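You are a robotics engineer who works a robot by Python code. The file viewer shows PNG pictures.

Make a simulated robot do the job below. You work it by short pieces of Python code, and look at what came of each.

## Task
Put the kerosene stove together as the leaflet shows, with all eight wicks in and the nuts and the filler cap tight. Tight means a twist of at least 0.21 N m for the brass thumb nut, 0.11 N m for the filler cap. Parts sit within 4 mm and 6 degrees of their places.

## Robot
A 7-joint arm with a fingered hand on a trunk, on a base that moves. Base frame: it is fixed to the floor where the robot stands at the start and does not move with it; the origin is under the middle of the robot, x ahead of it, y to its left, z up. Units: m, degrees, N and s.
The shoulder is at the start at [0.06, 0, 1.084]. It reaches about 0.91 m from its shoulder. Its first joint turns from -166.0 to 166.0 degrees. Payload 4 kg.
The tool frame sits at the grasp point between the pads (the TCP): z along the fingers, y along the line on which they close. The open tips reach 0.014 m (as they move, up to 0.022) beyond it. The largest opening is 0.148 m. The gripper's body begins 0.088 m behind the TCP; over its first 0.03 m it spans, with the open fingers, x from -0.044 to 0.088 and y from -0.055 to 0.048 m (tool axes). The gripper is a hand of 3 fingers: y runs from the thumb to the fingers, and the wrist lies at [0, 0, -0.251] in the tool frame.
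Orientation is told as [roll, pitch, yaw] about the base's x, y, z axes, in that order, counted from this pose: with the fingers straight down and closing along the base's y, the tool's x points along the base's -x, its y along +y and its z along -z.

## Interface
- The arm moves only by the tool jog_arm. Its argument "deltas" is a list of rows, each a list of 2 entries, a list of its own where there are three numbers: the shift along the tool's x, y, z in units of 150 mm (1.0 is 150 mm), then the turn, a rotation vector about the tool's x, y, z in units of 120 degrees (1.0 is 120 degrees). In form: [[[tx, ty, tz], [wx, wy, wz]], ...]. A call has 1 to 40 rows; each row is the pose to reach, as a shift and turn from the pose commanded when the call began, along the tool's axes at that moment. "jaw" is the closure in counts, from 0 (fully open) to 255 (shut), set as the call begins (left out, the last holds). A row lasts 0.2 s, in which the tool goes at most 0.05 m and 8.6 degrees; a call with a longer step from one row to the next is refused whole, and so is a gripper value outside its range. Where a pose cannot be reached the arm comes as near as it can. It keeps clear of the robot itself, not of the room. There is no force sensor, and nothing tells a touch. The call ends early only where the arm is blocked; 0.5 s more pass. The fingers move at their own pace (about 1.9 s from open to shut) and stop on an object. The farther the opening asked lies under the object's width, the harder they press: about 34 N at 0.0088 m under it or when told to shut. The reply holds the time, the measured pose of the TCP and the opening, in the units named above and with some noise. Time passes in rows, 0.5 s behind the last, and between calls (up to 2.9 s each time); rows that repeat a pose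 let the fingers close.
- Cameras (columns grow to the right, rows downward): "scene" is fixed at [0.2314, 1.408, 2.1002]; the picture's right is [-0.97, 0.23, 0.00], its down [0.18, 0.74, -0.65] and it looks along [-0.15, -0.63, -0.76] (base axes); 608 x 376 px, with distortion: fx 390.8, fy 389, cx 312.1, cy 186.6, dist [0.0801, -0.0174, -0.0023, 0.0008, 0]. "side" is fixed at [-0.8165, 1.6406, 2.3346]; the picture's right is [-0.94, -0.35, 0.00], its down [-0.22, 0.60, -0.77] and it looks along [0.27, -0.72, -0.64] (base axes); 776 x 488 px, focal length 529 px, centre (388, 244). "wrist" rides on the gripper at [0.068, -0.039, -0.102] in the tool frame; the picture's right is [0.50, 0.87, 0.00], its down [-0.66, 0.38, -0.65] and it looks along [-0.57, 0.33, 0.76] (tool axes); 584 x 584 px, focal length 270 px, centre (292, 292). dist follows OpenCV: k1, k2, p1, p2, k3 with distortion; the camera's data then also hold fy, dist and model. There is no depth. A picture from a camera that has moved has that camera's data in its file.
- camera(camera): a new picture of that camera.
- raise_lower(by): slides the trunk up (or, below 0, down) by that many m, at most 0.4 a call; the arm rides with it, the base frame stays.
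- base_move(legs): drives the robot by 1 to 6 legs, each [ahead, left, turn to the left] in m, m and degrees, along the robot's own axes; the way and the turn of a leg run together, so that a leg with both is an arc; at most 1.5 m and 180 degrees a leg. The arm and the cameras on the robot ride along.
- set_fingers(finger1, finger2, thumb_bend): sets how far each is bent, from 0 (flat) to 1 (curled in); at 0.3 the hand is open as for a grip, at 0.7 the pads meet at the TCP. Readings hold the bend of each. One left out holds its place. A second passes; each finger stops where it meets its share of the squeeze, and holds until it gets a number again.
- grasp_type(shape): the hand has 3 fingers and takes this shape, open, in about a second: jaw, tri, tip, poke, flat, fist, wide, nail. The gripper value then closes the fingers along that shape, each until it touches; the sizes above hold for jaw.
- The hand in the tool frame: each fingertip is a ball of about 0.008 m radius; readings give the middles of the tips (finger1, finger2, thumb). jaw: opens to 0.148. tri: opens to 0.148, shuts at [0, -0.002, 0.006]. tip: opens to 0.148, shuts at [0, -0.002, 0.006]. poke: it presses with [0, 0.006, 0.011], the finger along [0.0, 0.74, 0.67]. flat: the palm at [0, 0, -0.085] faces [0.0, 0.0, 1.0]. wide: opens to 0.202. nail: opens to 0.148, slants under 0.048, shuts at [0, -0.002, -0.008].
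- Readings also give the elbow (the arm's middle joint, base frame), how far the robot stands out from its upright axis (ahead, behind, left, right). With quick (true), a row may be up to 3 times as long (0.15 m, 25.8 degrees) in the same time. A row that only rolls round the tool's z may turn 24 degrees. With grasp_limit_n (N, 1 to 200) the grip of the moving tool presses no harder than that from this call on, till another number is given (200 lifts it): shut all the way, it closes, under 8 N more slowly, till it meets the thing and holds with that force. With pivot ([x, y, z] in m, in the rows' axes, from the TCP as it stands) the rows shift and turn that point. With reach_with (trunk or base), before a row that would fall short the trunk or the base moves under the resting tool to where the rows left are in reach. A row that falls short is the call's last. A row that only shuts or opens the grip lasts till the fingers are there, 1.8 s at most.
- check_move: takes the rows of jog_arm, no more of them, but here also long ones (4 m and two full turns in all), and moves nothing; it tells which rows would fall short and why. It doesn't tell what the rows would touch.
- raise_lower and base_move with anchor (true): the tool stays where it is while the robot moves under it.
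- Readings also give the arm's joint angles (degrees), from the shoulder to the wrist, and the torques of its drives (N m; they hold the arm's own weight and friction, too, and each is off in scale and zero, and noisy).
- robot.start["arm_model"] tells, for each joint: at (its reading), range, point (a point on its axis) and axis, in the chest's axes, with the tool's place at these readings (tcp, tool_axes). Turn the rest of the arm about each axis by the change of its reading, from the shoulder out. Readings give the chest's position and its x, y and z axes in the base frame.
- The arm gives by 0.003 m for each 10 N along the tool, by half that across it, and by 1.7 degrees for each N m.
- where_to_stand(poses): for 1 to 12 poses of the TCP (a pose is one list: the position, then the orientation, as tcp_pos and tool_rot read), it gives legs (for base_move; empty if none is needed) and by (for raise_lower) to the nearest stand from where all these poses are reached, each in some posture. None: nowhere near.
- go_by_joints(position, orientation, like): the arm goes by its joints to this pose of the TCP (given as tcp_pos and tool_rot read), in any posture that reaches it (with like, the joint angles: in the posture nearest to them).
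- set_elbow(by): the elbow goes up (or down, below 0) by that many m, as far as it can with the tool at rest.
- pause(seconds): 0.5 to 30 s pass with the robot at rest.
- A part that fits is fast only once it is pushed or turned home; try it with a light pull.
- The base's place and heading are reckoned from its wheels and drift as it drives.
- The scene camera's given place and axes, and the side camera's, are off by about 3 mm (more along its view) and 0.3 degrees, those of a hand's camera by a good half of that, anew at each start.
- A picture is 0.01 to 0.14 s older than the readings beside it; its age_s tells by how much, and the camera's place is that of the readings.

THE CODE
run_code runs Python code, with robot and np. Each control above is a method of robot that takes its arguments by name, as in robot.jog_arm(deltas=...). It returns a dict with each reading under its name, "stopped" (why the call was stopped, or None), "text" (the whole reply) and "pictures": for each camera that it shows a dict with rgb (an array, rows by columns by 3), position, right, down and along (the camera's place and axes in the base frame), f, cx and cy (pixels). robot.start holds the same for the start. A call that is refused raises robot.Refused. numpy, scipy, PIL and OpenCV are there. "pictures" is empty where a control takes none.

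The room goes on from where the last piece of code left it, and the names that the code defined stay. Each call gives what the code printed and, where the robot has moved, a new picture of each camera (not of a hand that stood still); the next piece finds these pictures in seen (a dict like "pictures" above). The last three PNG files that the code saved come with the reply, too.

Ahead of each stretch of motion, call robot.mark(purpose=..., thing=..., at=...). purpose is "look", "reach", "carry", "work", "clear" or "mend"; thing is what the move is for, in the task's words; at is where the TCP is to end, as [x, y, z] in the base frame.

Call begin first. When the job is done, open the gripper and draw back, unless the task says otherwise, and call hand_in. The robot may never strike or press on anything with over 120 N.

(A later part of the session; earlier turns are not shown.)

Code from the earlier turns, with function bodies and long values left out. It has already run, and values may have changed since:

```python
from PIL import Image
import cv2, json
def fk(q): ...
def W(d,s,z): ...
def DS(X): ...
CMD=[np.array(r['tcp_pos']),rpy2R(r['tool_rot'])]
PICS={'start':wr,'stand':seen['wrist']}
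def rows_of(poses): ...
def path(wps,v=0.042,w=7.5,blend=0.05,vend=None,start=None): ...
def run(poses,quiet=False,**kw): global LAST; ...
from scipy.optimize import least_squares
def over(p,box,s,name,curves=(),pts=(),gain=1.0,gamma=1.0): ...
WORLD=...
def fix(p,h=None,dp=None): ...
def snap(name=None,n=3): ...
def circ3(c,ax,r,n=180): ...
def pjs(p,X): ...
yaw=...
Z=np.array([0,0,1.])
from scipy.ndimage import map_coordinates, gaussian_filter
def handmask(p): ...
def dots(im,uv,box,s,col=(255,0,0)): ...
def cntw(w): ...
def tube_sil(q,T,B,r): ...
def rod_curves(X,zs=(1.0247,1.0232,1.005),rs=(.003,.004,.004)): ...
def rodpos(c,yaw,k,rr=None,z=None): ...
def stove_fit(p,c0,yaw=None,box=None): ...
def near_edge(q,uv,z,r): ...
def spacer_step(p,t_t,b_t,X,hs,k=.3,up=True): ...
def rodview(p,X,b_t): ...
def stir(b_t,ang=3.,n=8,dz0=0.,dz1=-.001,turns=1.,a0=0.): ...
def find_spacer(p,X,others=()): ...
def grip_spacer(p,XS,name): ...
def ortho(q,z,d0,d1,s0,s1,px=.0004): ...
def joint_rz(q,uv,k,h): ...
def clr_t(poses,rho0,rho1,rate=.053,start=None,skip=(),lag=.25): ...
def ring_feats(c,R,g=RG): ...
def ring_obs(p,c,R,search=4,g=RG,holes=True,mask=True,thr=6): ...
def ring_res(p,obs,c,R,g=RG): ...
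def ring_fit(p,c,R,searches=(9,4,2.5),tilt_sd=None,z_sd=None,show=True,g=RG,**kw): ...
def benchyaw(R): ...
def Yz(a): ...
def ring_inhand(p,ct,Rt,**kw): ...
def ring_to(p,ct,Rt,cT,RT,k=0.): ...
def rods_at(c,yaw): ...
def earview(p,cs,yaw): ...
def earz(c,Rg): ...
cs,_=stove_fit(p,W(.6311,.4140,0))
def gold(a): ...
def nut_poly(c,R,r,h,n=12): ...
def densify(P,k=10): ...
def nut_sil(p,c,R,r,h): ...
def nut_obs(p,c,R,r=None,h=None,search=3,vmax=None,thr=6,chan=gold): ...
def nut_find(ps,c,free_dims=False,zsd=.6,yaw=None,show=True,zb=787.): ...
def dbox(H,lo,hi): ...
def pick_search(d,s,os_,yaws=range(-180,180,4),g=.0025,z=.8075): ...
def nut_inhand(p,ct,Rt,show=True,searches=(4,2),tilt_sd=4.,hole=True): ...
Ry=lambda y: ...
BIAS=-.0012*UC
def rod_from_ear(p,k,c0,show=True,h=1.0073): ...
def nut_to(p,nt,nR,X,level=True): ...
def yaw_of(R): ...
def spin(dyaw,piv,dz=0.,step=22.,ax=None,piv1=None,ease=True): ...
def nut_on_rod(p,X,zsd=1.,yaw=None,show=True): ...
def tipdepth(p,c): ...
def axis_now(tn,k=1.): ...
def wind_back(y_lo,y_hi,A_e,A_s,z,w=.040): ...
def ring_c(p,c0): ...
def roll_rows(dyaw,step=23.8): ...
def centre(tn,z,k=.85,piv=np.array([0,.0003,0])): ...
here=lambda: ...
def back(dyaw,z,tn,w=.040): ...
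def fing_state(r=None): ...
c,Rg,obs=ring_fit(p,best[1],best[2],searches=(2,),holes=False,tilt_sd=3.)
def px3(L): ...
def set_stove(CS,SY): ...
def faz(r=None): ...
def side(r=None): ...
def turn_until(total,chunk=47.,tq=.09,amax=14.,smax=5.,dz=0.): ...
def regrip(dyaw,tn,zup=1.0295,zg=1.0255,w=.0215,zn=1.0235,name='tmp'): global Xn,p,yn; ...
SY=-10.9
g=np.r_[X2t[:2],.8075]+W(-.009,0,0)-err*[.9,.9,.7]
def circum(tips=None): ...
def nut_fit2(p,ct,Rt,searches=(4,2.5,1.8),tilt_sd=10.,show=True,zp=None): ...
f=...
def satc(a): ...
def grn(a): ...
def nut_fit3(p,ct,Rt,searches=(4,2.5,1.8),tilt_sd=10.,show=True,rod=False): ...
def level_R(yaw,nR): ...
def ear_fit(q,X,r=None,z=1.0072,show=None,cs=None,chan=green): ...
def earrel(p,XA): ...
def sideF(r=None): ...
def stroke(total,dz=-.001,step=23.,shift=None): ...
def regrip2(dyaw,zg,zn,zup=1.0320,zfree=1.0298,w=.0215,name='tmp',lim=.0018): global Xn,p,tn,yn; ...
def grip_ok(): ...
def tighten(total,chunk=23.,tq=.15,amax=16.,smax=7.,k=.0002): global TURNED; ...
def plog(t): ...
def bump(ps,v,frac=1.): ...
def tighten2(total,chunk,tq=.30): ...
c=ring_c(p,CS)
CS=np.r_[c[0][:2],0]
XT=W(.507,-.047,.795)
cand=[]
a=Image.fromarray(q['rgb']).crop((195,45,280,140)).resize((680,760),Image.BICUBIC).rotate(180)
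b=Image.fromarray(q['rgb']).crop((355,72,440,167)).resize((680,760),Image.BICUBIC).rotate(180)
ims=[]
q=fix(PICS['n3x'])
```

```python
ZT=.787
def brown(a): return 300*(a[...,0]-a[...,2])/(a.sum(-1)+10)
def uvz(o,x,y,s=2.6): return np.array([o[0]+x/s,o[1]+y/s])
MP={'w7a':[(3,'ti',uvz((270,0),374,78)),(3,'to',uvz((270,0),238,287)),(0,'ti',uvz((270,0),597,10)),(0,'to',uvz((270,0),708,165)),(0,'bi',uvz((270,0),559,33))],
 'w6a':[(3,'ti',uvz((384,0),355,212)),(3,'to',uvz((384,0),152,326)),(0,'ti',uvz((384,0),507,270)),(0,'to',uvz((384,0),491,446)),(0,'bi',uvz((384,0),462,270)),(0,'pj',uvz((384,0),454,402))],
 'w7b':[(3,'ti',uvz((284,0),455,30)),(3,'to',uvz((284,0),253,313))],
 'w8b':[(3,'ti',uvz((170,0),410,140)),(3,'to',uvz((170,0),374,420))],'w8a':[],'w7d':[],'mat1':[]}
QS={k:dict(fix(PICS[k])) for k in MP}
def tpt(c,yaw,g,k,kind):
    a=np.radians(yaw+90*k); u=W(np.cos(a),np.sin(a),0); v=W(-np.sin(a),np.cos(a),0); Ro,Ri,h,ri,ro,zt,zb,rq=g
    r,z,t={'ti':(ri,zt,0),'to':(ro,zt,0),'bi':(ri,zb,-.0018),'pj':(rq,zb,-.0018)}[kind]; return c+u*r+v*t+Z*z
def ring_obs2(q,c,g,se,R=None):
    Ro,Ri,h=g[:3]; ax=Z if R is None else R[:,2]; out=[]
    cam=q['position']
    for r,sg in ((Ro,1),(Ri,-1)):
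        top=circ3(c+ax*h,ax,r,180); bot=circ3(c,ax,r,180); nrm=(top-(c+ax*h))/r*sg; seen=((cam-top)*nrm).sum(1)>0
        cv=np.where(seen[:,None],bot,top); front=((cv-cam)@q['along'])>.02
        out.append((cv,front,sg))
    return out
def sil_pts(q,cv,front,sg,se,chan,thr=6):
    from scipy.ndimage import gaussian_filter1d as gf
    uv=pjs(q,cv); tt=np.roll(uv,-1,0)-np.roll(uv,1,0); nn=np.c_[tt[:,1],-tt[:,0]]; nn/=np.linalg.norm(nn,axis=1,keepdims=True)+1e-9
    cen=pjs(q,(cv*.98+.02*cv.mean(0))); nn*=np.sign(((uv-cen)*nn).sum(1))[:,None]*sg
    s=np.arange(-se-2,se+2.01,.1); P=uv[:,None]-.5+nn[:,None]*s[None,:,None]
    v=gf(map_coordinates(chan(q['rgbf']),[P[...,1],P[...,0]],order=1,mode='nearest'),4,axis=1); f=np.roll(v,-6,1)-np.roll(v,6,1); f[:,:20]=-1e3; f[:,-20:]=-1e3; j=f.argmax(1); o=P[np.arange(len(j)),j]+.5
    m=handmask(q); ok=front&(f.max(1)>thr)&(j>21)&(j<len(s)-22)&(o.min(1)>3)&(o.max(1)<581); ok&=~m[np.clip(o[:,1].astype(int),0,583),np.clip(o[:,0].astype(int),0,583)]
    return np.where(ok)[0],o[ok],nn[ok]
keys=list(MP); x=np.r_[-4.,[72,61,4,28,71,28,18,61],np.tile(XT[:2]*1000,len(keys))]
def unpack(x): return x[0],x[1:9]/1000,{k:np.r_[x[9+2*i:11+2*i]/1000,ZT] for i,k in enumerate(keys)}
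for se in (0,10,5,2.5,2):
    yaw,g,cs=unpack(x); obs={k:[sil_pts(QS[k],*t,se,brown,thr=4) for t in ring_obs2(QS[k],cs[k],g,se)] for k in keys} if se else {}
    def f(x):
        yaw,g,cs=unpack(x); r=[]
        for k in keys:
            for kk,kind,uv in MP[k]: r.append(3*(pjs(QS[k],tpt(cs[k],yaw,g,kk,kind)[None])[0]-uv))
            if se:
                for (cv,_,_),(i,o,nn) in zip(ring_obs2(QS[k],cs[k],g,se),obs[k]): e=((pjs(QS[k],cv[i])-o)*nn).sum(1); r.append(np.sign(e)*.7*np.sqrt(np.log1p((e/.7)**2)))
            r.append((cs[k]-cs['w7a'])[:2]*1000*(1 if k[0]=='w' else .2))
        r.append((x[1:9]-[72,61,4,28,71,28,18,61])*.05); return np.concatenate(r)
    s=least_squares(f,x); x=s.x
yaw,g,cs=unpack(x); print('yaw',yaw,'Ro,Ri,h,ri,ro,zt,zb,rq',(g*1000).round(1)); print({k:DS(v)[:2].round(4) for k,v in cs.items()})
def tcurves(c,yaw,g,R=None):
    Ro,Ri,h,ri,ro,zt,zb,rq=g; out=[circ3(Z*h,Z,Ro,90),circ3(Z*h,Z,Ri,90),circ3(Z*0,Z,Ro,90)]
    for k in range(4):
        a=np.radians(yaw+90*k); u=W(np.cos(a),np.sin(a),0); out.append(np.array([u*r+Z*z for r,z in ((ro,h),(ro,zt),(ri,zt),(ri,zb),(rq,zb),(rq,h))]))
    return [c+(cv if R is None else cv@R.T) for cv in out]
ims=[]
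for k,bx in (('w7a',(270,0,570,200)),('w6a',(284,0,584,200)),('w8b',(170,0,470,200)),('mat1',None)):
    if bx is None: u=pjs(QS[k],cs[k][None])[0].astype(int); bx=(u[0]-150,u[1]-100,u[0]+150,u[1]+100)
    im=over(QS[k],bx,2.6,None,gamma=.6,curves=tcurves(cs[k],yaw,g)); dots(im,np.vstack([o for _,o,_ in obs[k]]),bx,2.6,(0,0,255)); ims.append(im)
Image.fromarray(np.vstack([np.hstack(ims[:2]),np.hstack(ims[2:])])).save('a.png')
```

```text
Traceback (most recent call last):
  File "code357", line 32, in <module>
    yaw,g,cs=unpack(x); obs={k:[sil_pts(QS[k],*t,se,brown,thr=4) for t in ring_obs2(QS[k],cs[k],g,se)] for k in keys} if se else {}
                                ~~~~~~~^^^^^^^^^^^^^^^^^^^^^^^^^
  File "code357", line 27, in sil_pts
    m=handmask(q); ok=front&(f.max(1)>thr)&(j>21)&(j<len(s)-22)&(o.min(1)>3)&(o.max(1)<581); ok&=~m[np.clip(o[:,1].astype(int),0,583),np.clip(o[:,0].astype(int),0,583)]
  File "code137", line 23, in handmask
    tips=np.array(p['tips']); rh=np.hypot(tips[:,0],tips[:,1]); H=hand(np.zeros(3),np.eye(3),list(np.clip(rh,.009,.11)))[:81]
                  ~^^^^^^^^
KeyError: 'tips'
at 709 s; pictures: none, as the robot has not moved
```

```python
QS['mat1']['hm']=np.zeros((584,584),bool)
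try: handmask(QS['mat1'])
except Exception as e: QS['mat1']['tips']=PICS['leaf'].get('tips',[[.071,.041,.006],[-.071,.041,.006],[0,-.082,.006]])
for se in (10,5,2.5,2):
    yaw,g,cs=unpack(x); obs={k:[sil_pts(QS[k],*t,se,brown,thr=4) for t in ring_obs2(QS[k],cs[k],g,se)] for k in keys}
    s=least_squares(f,x); x=s.x
yaw,g,cs=unpack(x); print('yaw',yaw,'Ro,Ri,h,ri,ro,zt,zb,rq',(g*1000).round(1)); print({k:DS(v)[:2].round(4) for k,v in cs.items()})
def tcurves(c,yaw,g,R=None):
    Ro,Ri,h,ri,ro,zt,zb,rq=g; out=[circ3(Z*h,Z,Ro,90),circ3(Z*h,Z,Ri,90),circ3(Z*0,Z,Ro,90)]
    for k in range(4):
        a=np.radians(yaw+90*k); u=W(np.cos(a),np.sin(a),0); out.append(np.array([u*r+Z*z for r,z in ((ro,h),(ro,zt),(ri,zt),(ri,zb),(rq,zb),(rq,h))]))
    return [c+(cv if R is None else cv@R.T) for cv in out]
ims=[]
for k,bx in (('w7a',(270,0,570,200)),('w6a',(284,0,584,200)),('w8b',(170,0,470,200)),('mat1',None)):
    if bx is None: u=pjs(QS[k],cs[k][None])[0].astype(int); bx=(u[0]-150,u[1]-100,u[0]+150,u[1]+100)
    im=over(QS[k],bx,2.6,None,gamma=.6,curves=tcurves(cs[k],yaw,g)); dots(im,np.vstack([o for _,o,_ in obs[k]]),bx,2.6,(0,0,255)); ims.append(im)
Image.fromarray(np.vstack([np.hstack(ims[:2]),np.hstack(ims[2:])])).save('a.png')
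```

```text
yaw -2.1097918286665083 Ro,Ri,h,ri,ro,zt,zb,rq [73.2 63.2  3.1 29.1 71.6 25.4 15.  61.7]
{'w7a': array([ 0.4996, -0.0453]), 'w6a': array([ 0.4992, -0.0435]), 'w7b': array([ 0.4993, -0.0453]), 'w8b': array([ 0.4981, -0.0474]), 'w8a': array([ 0.4984, -0.0472]), 'w7d': array([ 0.4988, -0.0454]), 'mat1': array([ 0.4998, -0.0437])}
at 709 s; pictures: a.png
```

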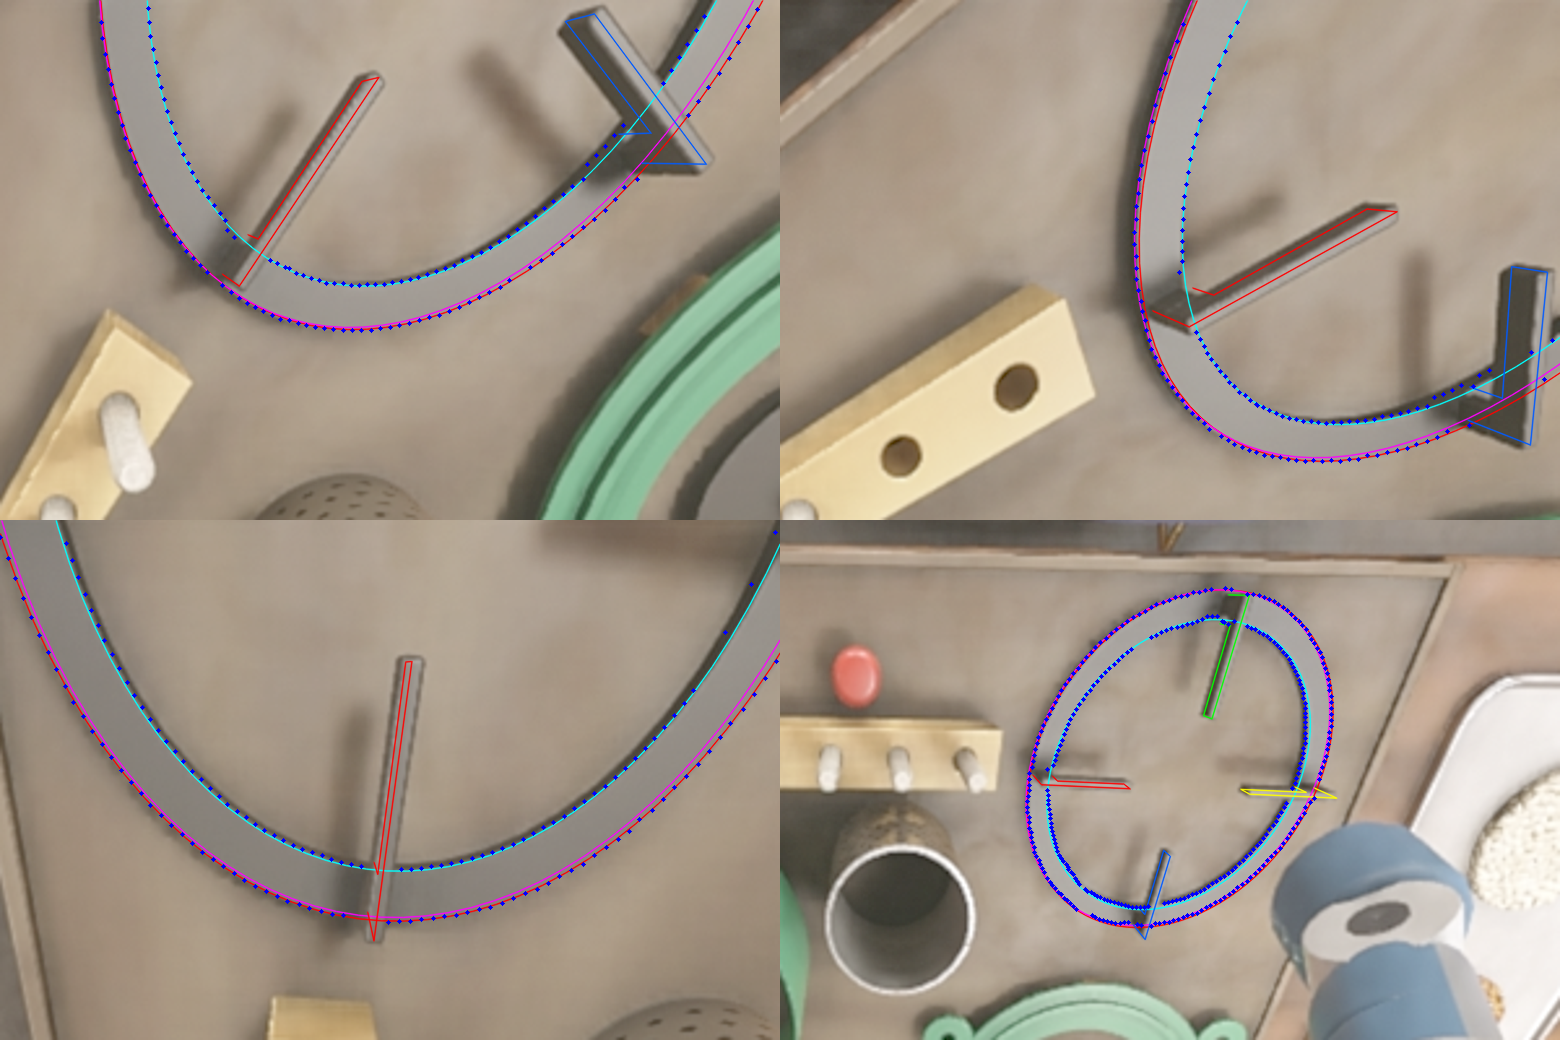

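```python
GT=g.copy(); YT=yaw
def triv_fit(q,c,yaw,ses=(6,3,2),free_z=False,show='a.png',sc=3.):
    x=np.r_[c*1000]
    for se in ses:
        ob=[sil_pts(q,*t,se,brown,thr=4) for t in ring_obs2(q,x/1000,GT,se)]
        def f(y):
            r=[]
            for (cv,_,_),(i,o,nn) in zip(ring_obs2(q,y/1000,GT,se),ob): e=((pjs(q,cv[i])-o)*nn).sum(1); r.append(np.sign(e)*.7*np.sqrt(np.log1p((e/.7)**2)))
            return np.r_[np.concatenate(r),(y[2]-c[2]*1000)*(.3 if free_z else 30)]
        s=least_squares(f,x); x=s.x
    c=x/1000; print('trivet',DS(c).round(4),'res',np.median(np.abs(s.fun)).round(2),len(s.fun))
    if show:
        u=pjs(q,circ3(c,Z,.085,30)); bx=tuple(np.clip(np.r_[u.min(0)-8,u.max(0)+8],0,584).astype(int)); sc=min(8,1000/max(bx[2]-bx[0],bx[3]-bx[1])); im=over(q,bx,sc,None,gamma=.6,curves=tcurves(c,yaw,GT)); dots(im,np.vstack([o for _,o,_ in ob]),bx,sc,(0,0,255)); Image.fromarray(im).save(show)
    return c
CT=triv_fit(fix(PICS['n3x']),W(.499,-.045,ZT),YT)
def tgrip(c,yaw,zb=.017):
    a=np.radians(yaw+180); return c+W(np.cos(a),np.sin(a),0)*.019+Z*(zb+.006),Ry(yaw+180+71.2)
G,RG=tgrip(CT,YT); print(DS(G),yaw_of(RG))
wps=[(W(.545,.22,1.06),Ry(240)),(W(.495,.0,.93),Ry(247)),(G+[0,0,.065],RG),(G+[0,0,.05],RG)]
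poses=path(wps,v=.048,w=8.4,blend=.05); print(len(poses)); clr_t(poses,.031,.072,skip=('trivet',))
print(robot.check_move(deltas=rows_of(poses+[(G,RG)]))['text'])
```

```text
trivet [ 0.5001 -0.0523  0.787 ] res 0.52 277
[ 0.4811 -0.0516  0.81  ] -110.90979182866654
11
clear [('nutC', 0.0388), ('rodC', 0.0421), ('ring', 0.0498), ('flange', 0.0533)]
every row is in reach
fingertips at the last pose, as now bent (base frame): [[0.462, -0.186, 0.803], [0.443, -0.234, 0.803], [0.409, -0.193, 0.803]]
at 709 s; pictures: scene, wrist, side, a.png
```

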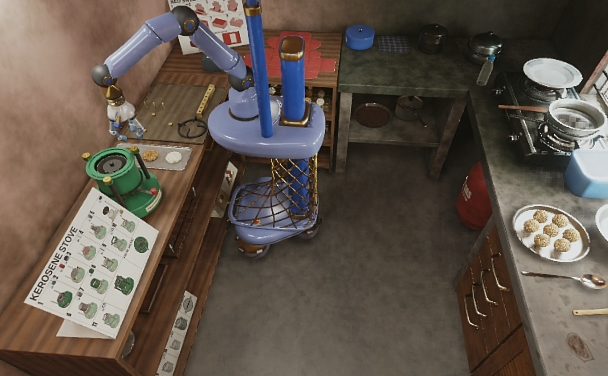

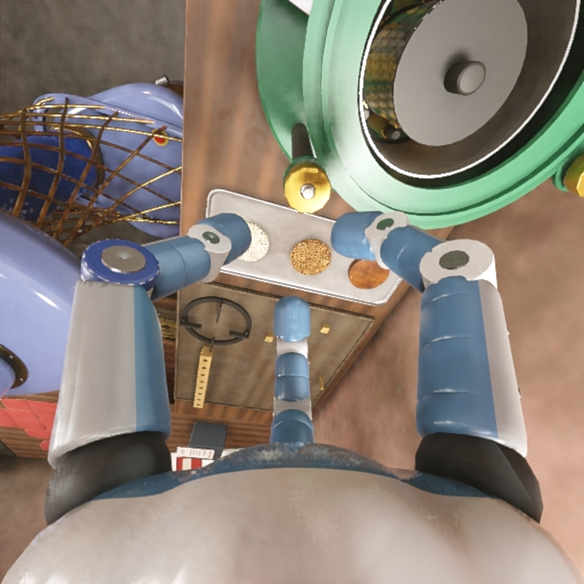

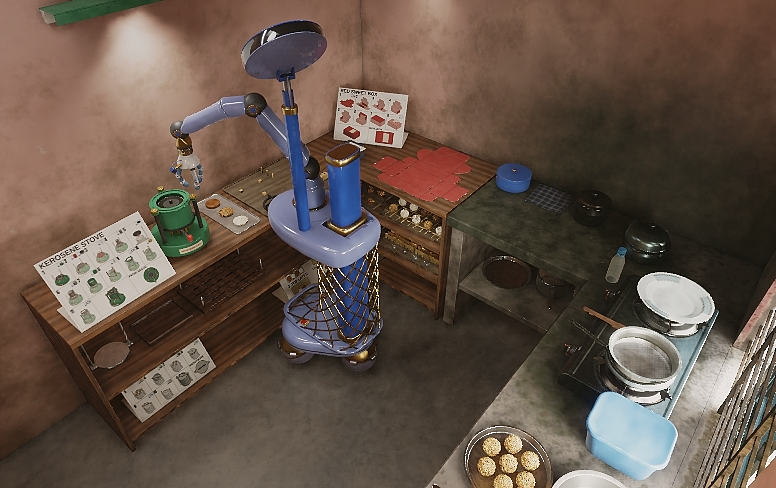

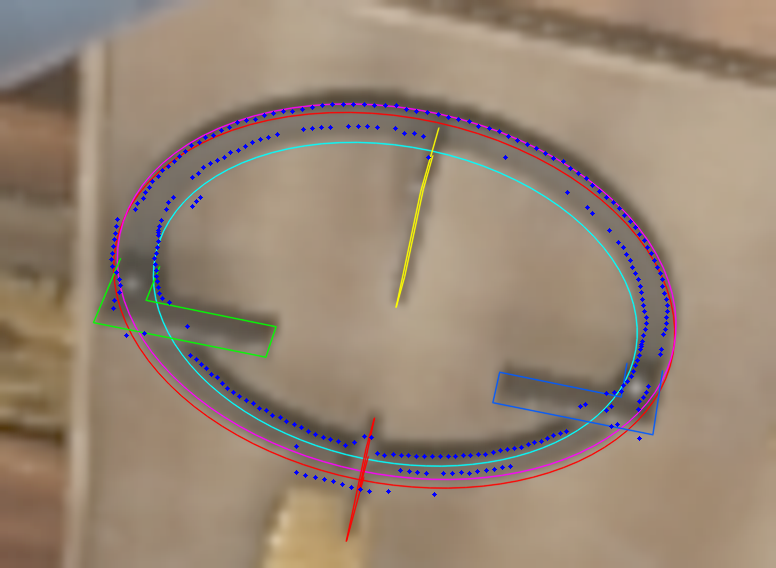

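```python
CT=W(.500,-.046,ZT); G,RG=tgrip(CT,YT)
robot.mark(purpose='reach',thing='trivet',at=[float(x) for x in G])
wps=[(W(.545,.22,1.06),Ry(240)),(W(.495,.0,.93),Ry(247)),(G+[0,0,.065],RG),(G+[0,0,.045],RG)]
poses=path(wps,v=.048,w=8.4,blend=.05)
run(poses,jaw=cntw(.130)); fing_state()
p=snap('tv1',n=5); CT=triv_fit(p,CT,YT,ses=(10,5,2.5,2),free_z=True)
```

```text
t 712.1 stopped None tcp [0.4389, -0.1993, 0.8534] ds [ 0.4797 -0.0472  0.8534] rot [0.1, -0.1, -111.1] w 0.1273 bend [0.35, 0.35, 0.36]
   q [7.8, 28.6, -2.6, 140.5, 6.5, 10.9, -14.0] tau [-0.4, -10.83, -0.16, -1.67, 0.05, -0.03, 0.01] err_mm [-1.9 -1.4 -1.6] trunk [-0.572, 0.018]
w 0.1273 az [-0.  0.  0.] rho [73.6 73.1 74.1] z [5.5 5.5 4.9] J7 0.01 J1,5,6 [-0.4, 0.05, -0.03]
trivet [ 0.5011 -0.0461  0.7857] res 0.35 301
at 712 s; pictures: scene, wrist, side, a.png
```

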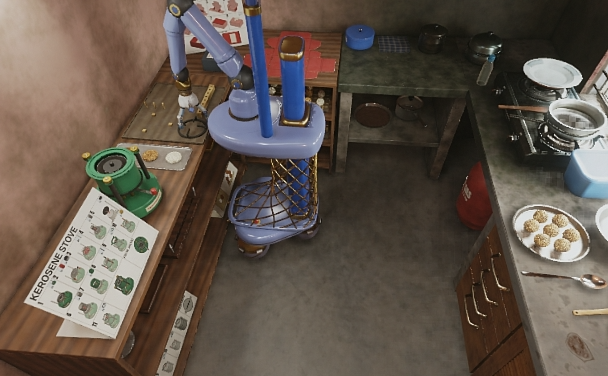

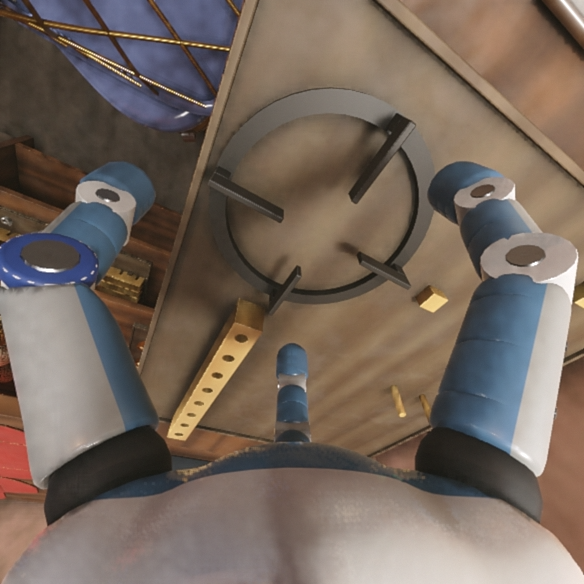

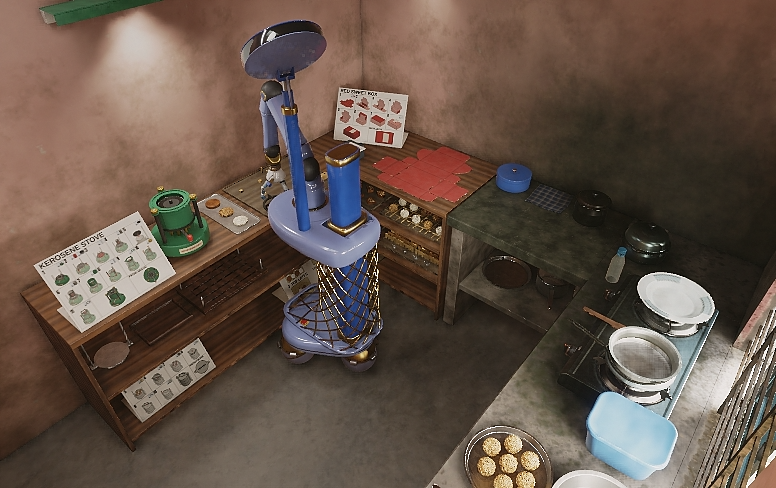

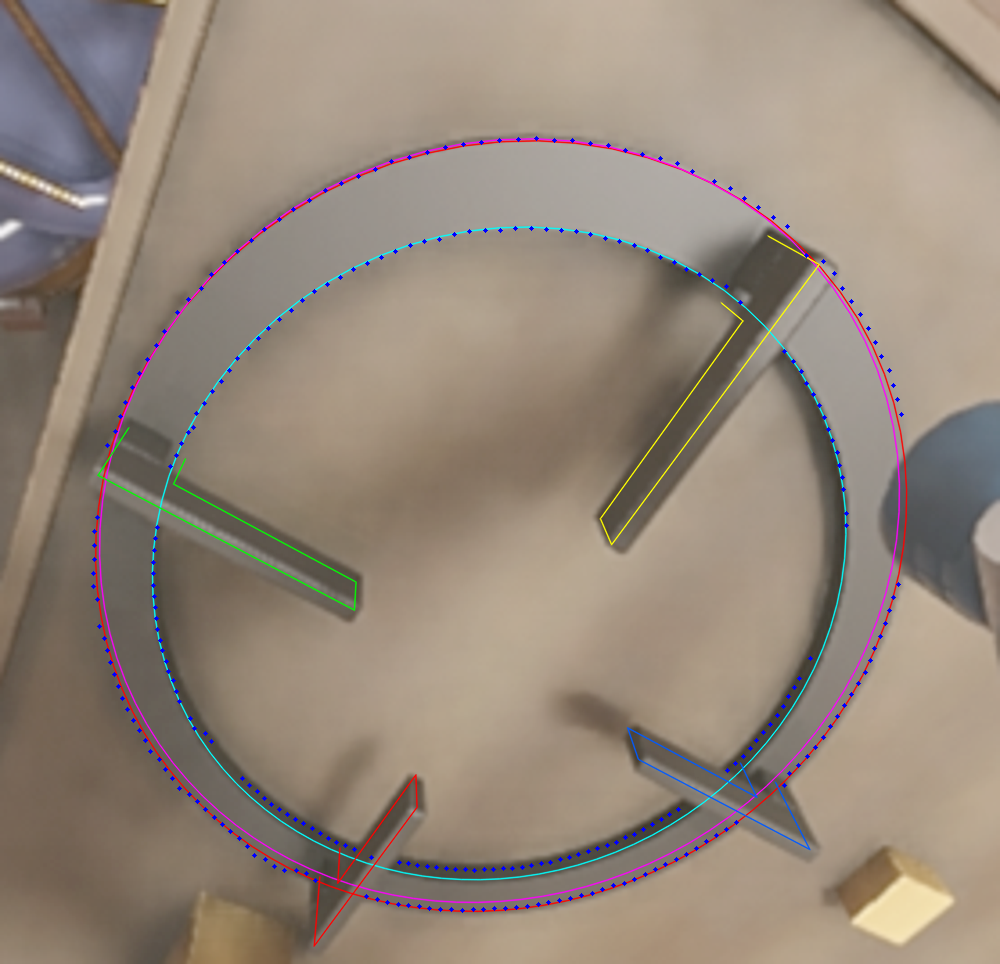

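```python
over(p,(195,75,445,325),5,'a.png',gamma=.55)
```

```text
at 712 s; pictures: a.png
```

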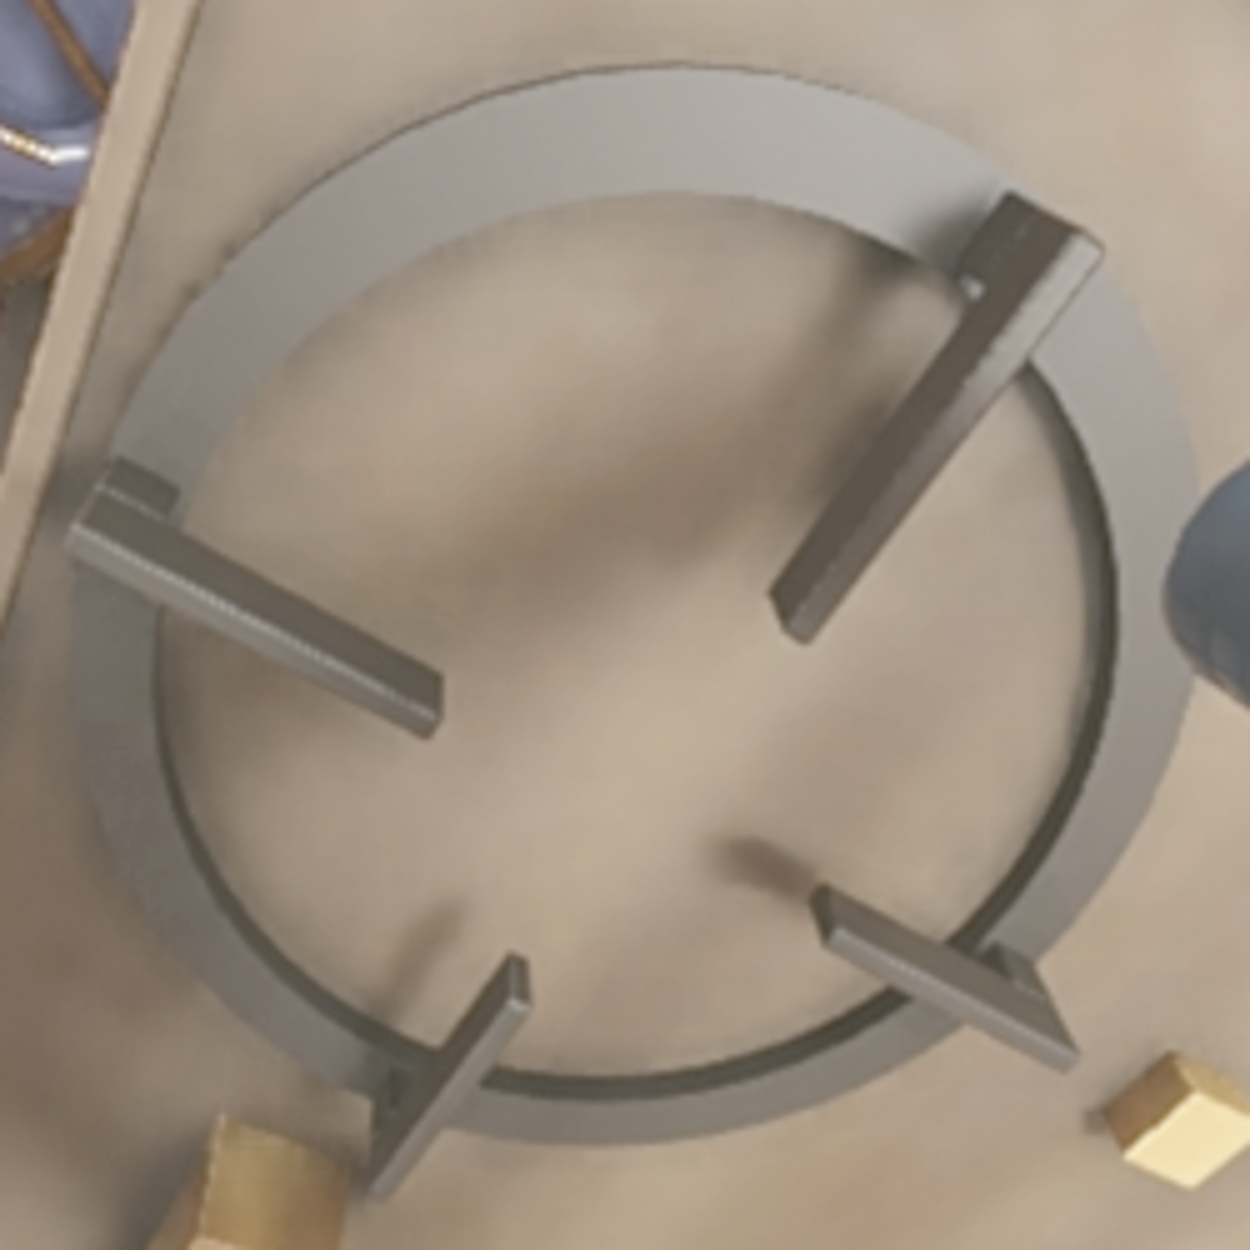

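```python
o_=(195,75)
MP['tv1']=[(0,'ti',uvz(o_,833,937,5)),(0,'to',uvz(o_,1072,1062,5)),(0,'bc',uvz(o_,819,890,5)),(1,'ti',uvz(o_,797,637,5)),(1,'to',uvz(o_,1092,240,5)),(2,'ti',uvz(o_,433,728,5)),(2,'to',uvz(o_,76,536,5)),(3,'ti',uvz(o_,522,1004,5)),(3,'to',uvz(o_,375,1193,5)),(3,'bc',uvz(o_,517,957,5))]
def tpt(c,yaw,g,k,kind):
    a=np.radians(yaw+90*k); u=W(np.cos(a),np.sin(a),0); v=W(-np.sin(a),np.cos(a),0); Ro,Ri,h,ri,ro,zt,zb,rq=g
    r,z,t={'ti':(ri,zt,0),'to':(ro,zt,0),'bi':(ri,zb,-.0018),'bc':(ri,zb,0),'pj':(rq,zb,-.0018)}[kind]; return c+u*r+v*t+Z*z
q=p; y=np.r_[YT,GT*1000,CT*1000]
gray=lambda a:a.mean(-1)
for se in (3,2,1.5):
    yaw,g,c=y[0],y[1:9]/1000,y[9:]/1000; Ro,Ri,h=g[:3]
    oo=sil_pts(q,*ring_obs2(q,c,g,se)[0],se,brown,thr=4)
    top=circ3(c+Z*h,Z,Ri,180); bot=circ3(c,Z,Ri,180); wall=np.linalg.norm(pjs(q,top)-pjs(q,bot),axis=1)*np.sign(((q['position']-top)*(c-top))[:,:2].sum(1))
    near=((q['position']-top)*(c+Z*h-top)).sum(1)<-.0003; far=((q['position']-top)*(c+Z*h-top)).sum(1)>.004
    oi=sil_pts(q,top,near,-1,se,brown,thr=4); ot=sil_pts(q,top,far,1,se,gray,thr=6); ob_=sil_pts(q,bot,far,-1,se,gray,thr=10)
    def f(y):
        yaw,g,c=y[0],y[1:9]/1000,y[9:]/1000; Ro,Ri,h=g[:3]; r=[3*(pjs(q,tpt(c,yaw,g,kk,kind)[None])[0]-uv) for kk,kind,uv in MP['tv1']]
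        for cv,(i,o,nn) in ((ring_obs2(q,c,g,se)[0][0],oo),(circ3(c+Z*h,Z,Ri,180),oi),(circ3(c+Z*h,Z,Ri,180),ot),(circ3(c,Z,Ri,180),ob_)):
            e=((pjs(q,cv[i])-o)*nn).sum(1); r.append(np.sign(e)*.5*np.sqrt(np.log1p((e/.5)**2)))
        return np.r_[np.concatenate(r),(y[11]-786.3)*10,(y[8]-62)]
    s=least_squares(f,y); y=s.x
yaw,g,c=y[0],y[1:9]/1000,y[9:]/1000; print('yaw',yaw,'Ro,Ri,h,ri,ro,zt,zb,rq',(g*1000).round(1),DS(c),np.abs(s.fun[:20]/3).round(1))
bx=(195,75,445,325); im=over(q,bx,5,None,gamma=.6,curves=tcurves(c,yaw,g)); dots(im,np.vstack([oo[1],oi[1],ot[1],ob_[1]]),bx,5,(0,0,255)); Image.fromarray(im).save('a.png')
```

```text
yaw -2.2667677844751366 Ro,Ri,h,ri,ro,zt,zb,rq [71.8 62.   6.4 28.8 70.7 28.6 18.  62. ] [ 0.5003 -0.0448  0.7863] [0.1 0.  0.2 0.2 0.5 0.3 0.1 0.5 0.3 0.4 0.  0.4 0.5 0.  0.3 0.2 0.2 0.7 0.4 0.1]
at 712 s; pictures: a.png
```

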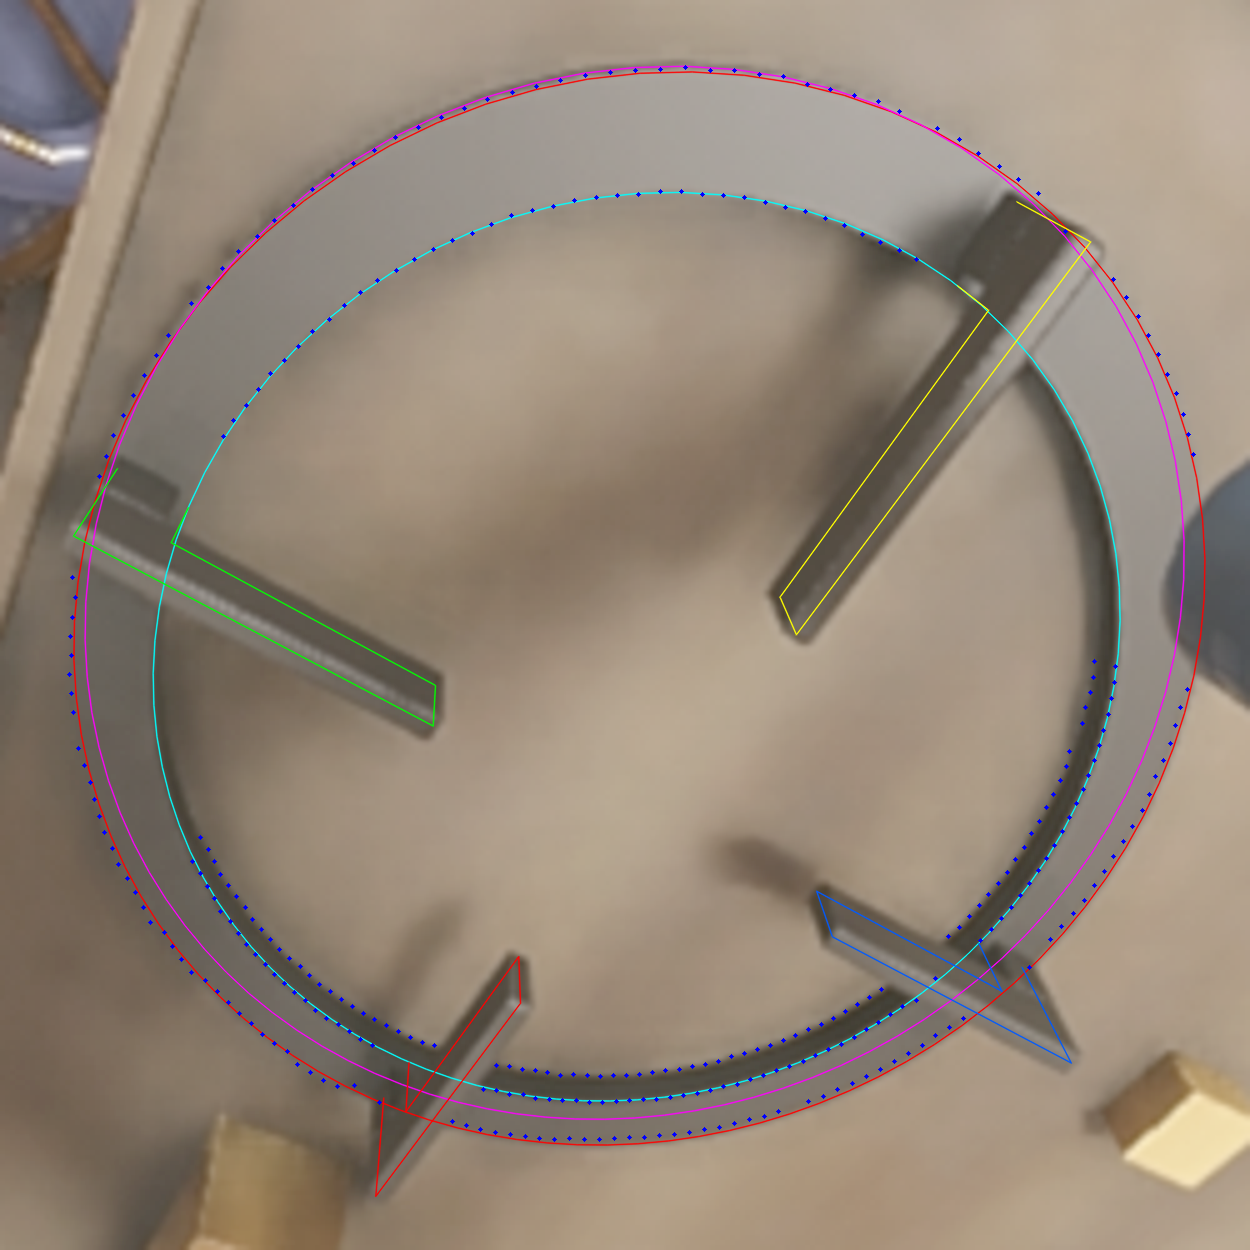

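```python
GT=g.copy(); YT=yaw; CTm=c.copy(); CT=c-p['R']@BIAS; off=p['tcp']-CMD[0]; print(DS(CT),off)
a=np.radians(YT+180); G=CT+W(np.cos(a),np.sin(a),0)*.018+Z*(.0205+.0055); RG=Ry(YT+180+71.2); Gc=G-off*[1,1,.5]; P0=CMD[0].copy()
run([(np.r_[Gc[:2],P0[2]-.012],RG),(np.r_[Gc[:2],Gc[2]+.012],RG),(np.r_[Gc[:2],Gc[2]+.003],RG),(Gc,RG)]); fing_state()
p=snap('tv2',n=4); c2=triv_fit(p,CTm,YT,ses=(4,2.5,2),free_z=False)
def tips_in_triv(p,c,yaw,Rt=None):
    T=np.array(p['tips'])@p['R'].T+p['tcp']-c; T=T if Rt is None else T@Rt; a=np.radians(yaw); B=np.array([W(np.cos(a),np.sin(a),0),W(-np.sin(a),np.cos(a),0),Z]); return (T@B.T*1000).round(1)
print(tips_in_triv(p,c2-p['R']@BIAS,YT))
```

```text
[ 0.4998 -0.0437  0.7863] [-0.002  -0.0021 -0.001 ]
t 713.4 stopped None tcp [0.4427, -0.1956, 0.8125] ds [ 0.4821 -0.0425  0.8125] rot [0.1, -0.2, -111.1] w 0.1273 bend [0.35, 0.35, 0.36]
   q [8.3, 37.1, -0.9, 138.9, 7.1, 3.9, -13.6] tau [-0.42, -12.8, 0.14, -0.92, 0.08, 0.02, 0.04] err_mm [-1.5 -1.8 -0.3] trunk [-0.572, 0.018]
w 0.1273 az [-0.  0.  0.] rho [73.6 73.1 74.1] z [5.5 5.5 4.9] J7 0.04 J1,5,6 [-0.42, 0.08, 0.02]
trivet [ 0.5001 -0.0452  0.7863] res 0.51 195
[[ 19.4  64.4  21.1]
 [ 18.9 -63.1  21.4]
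 [-91.3   0.8  21.6]]
at 713 s; pictures: scene, wrist, side, a.png
```

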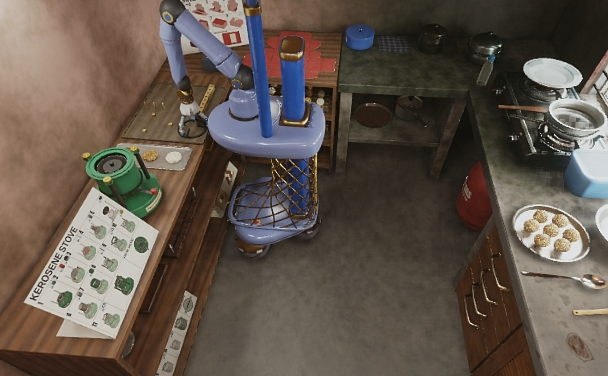

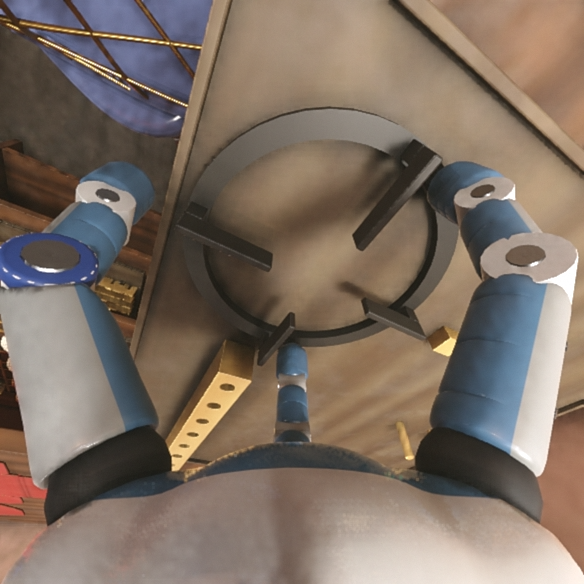

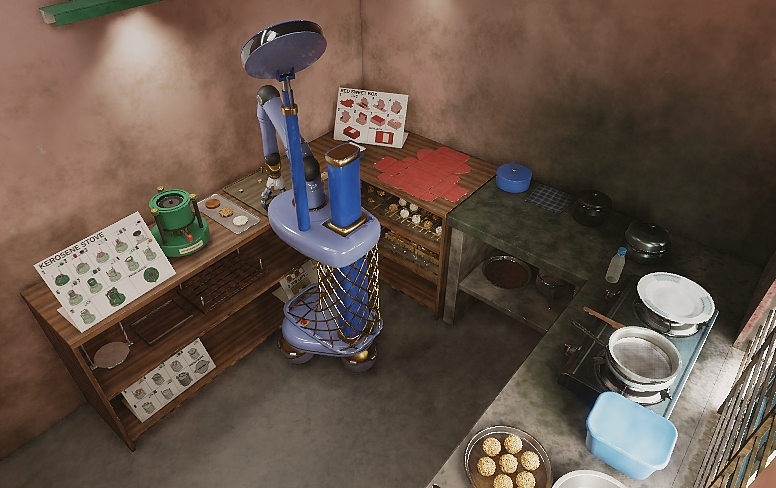

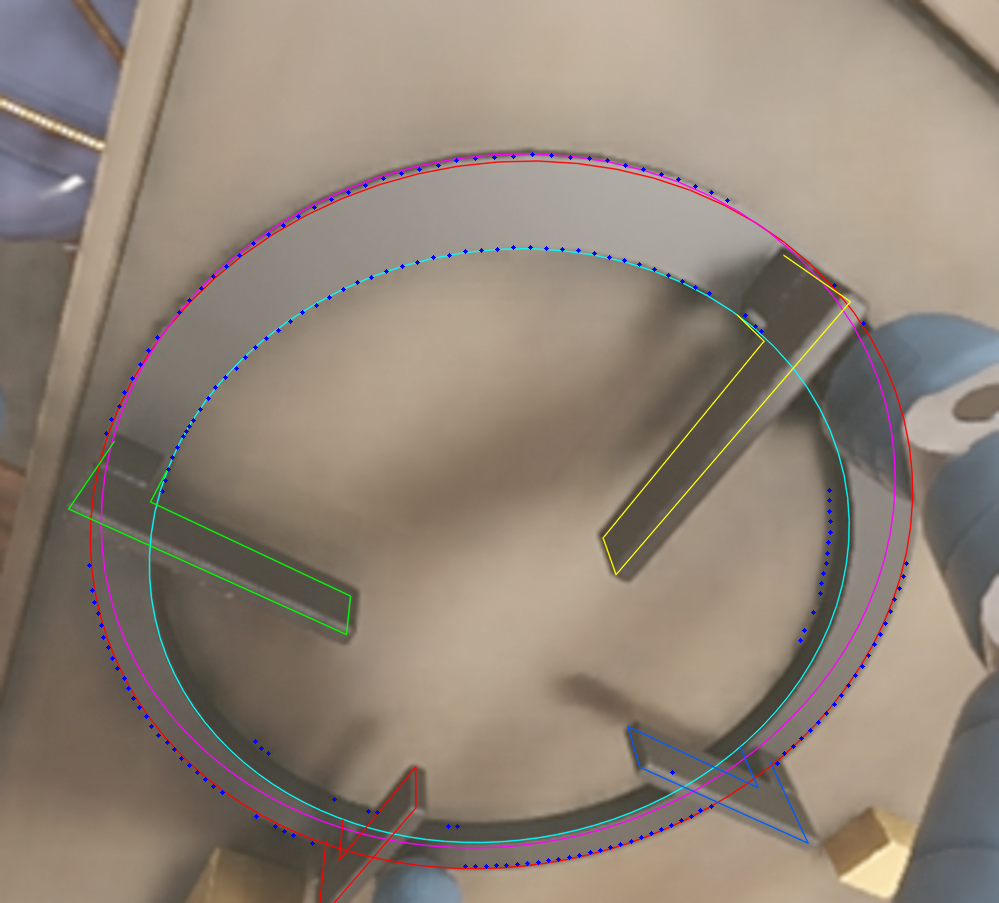

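```python
run(here(),jaw=cntw(.088),grasp_limit_n=14); fing_state()
p=snap('tv3',n=3); c3=triv_fit(p,c2,YT,ses=(5,2.5,2),free_z=False)
print(tips_in_triv(p,c3-p['R']@BIAS,YT))
```

```text
t 715.1 stopped None tcp [0.4429, -0.1957, 0.8125] ds [ 0.4823 -0.0425  0.8125] rot [0.2, -0.2, -111.1] w 0.0877 bend [0.49, 0.49, 0.43]
   q [8.2, 37.1, -0.9, 138.9, 7.2, 3.8, -13.6] tau [-0.35, -11.86, -0.2, -0.85, 0.0, 0.13, 0.03] err_mm [-1.3 -1.9 -0.3] trunk [-0.572, 0.018]
w 0.0877 az [ 3. -1.  0.] rho [47.  47.3 59.8] z [6.  5.4 6.1] J7 0.03 J1,5,6 [-0.35, 0.0, 0.13]
trivet [ 0.5002 -0.0451  0.7863] res 0.5 175
[[  8.6  40.   20.7]
 [  7.4 -40.2  21.5]
 [-76.6   1.   20.4]]
at 715 s; pictures: scene, wrist, side, a.png
```

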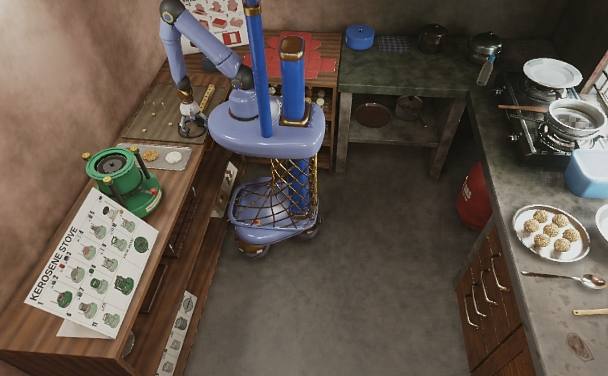

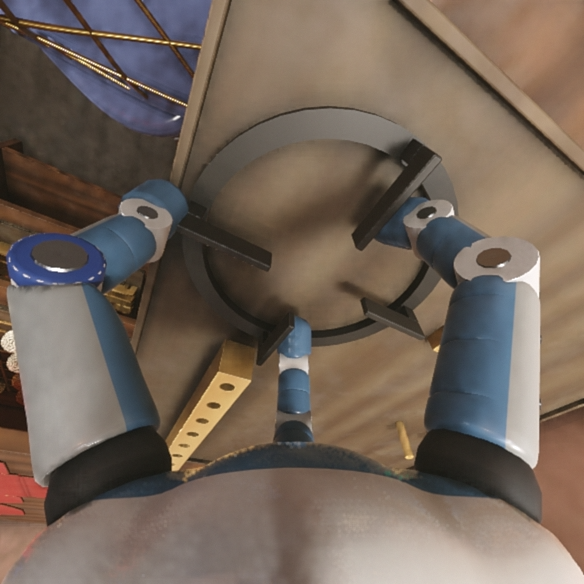

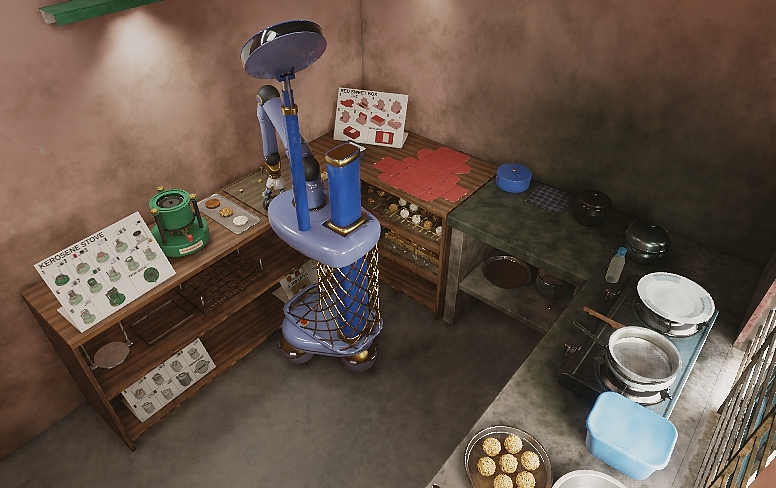

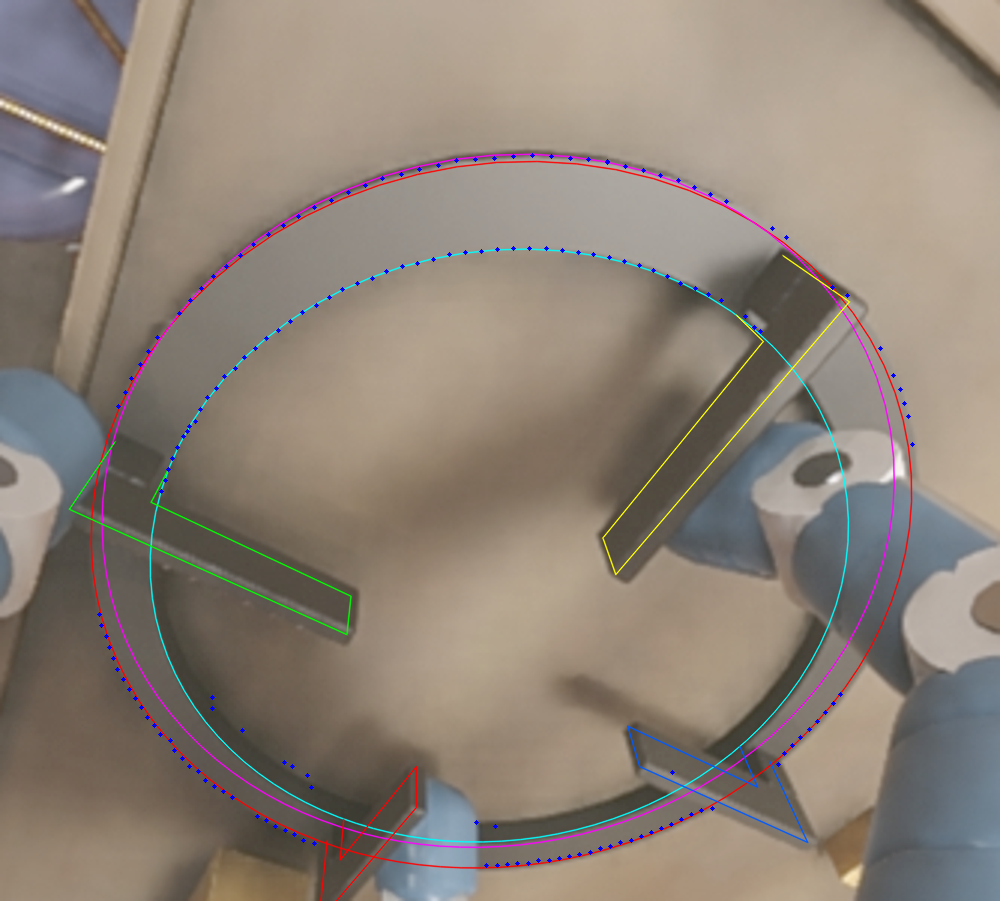

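```python
r=robot.set_fingers(thumb_bend=.48); LAST=r; print(r['stopped'],r['bend']); fing_state(); print(r['joint torques'],r['tcp_pos'])
p=snap('tv4',n=3); c4=triv_fit(p,c3,YT,ses=(9,5,2.5,2),free_z=False)
print(tips_in_triv(p,c4-p['R']@BIAS,YT))
```

```text
None [0.48, 0.48, 0.44]
w 0.0788 az [ 4. -3. -0.] rho [48.7 49.3 56.4] z [6.  5.5 6. ] J7 0.01 J1,5,6 [-0.07, 0.03, -0.2]
[-0.07, -12.54, 0.29, -1.82, 0.03, -0.2, 0.01] [0.4423, -0.1955, 0.8126]
trivet [ 0.5023 -0.0453  0.7863] res 0.49 169
[[  7.7  41.   20.8]
 [  7.5 -40.7  21.5]
 [-75.9   0.6  20.6]]
at 716 s; pictures: scene, wrist, side, a.png
```

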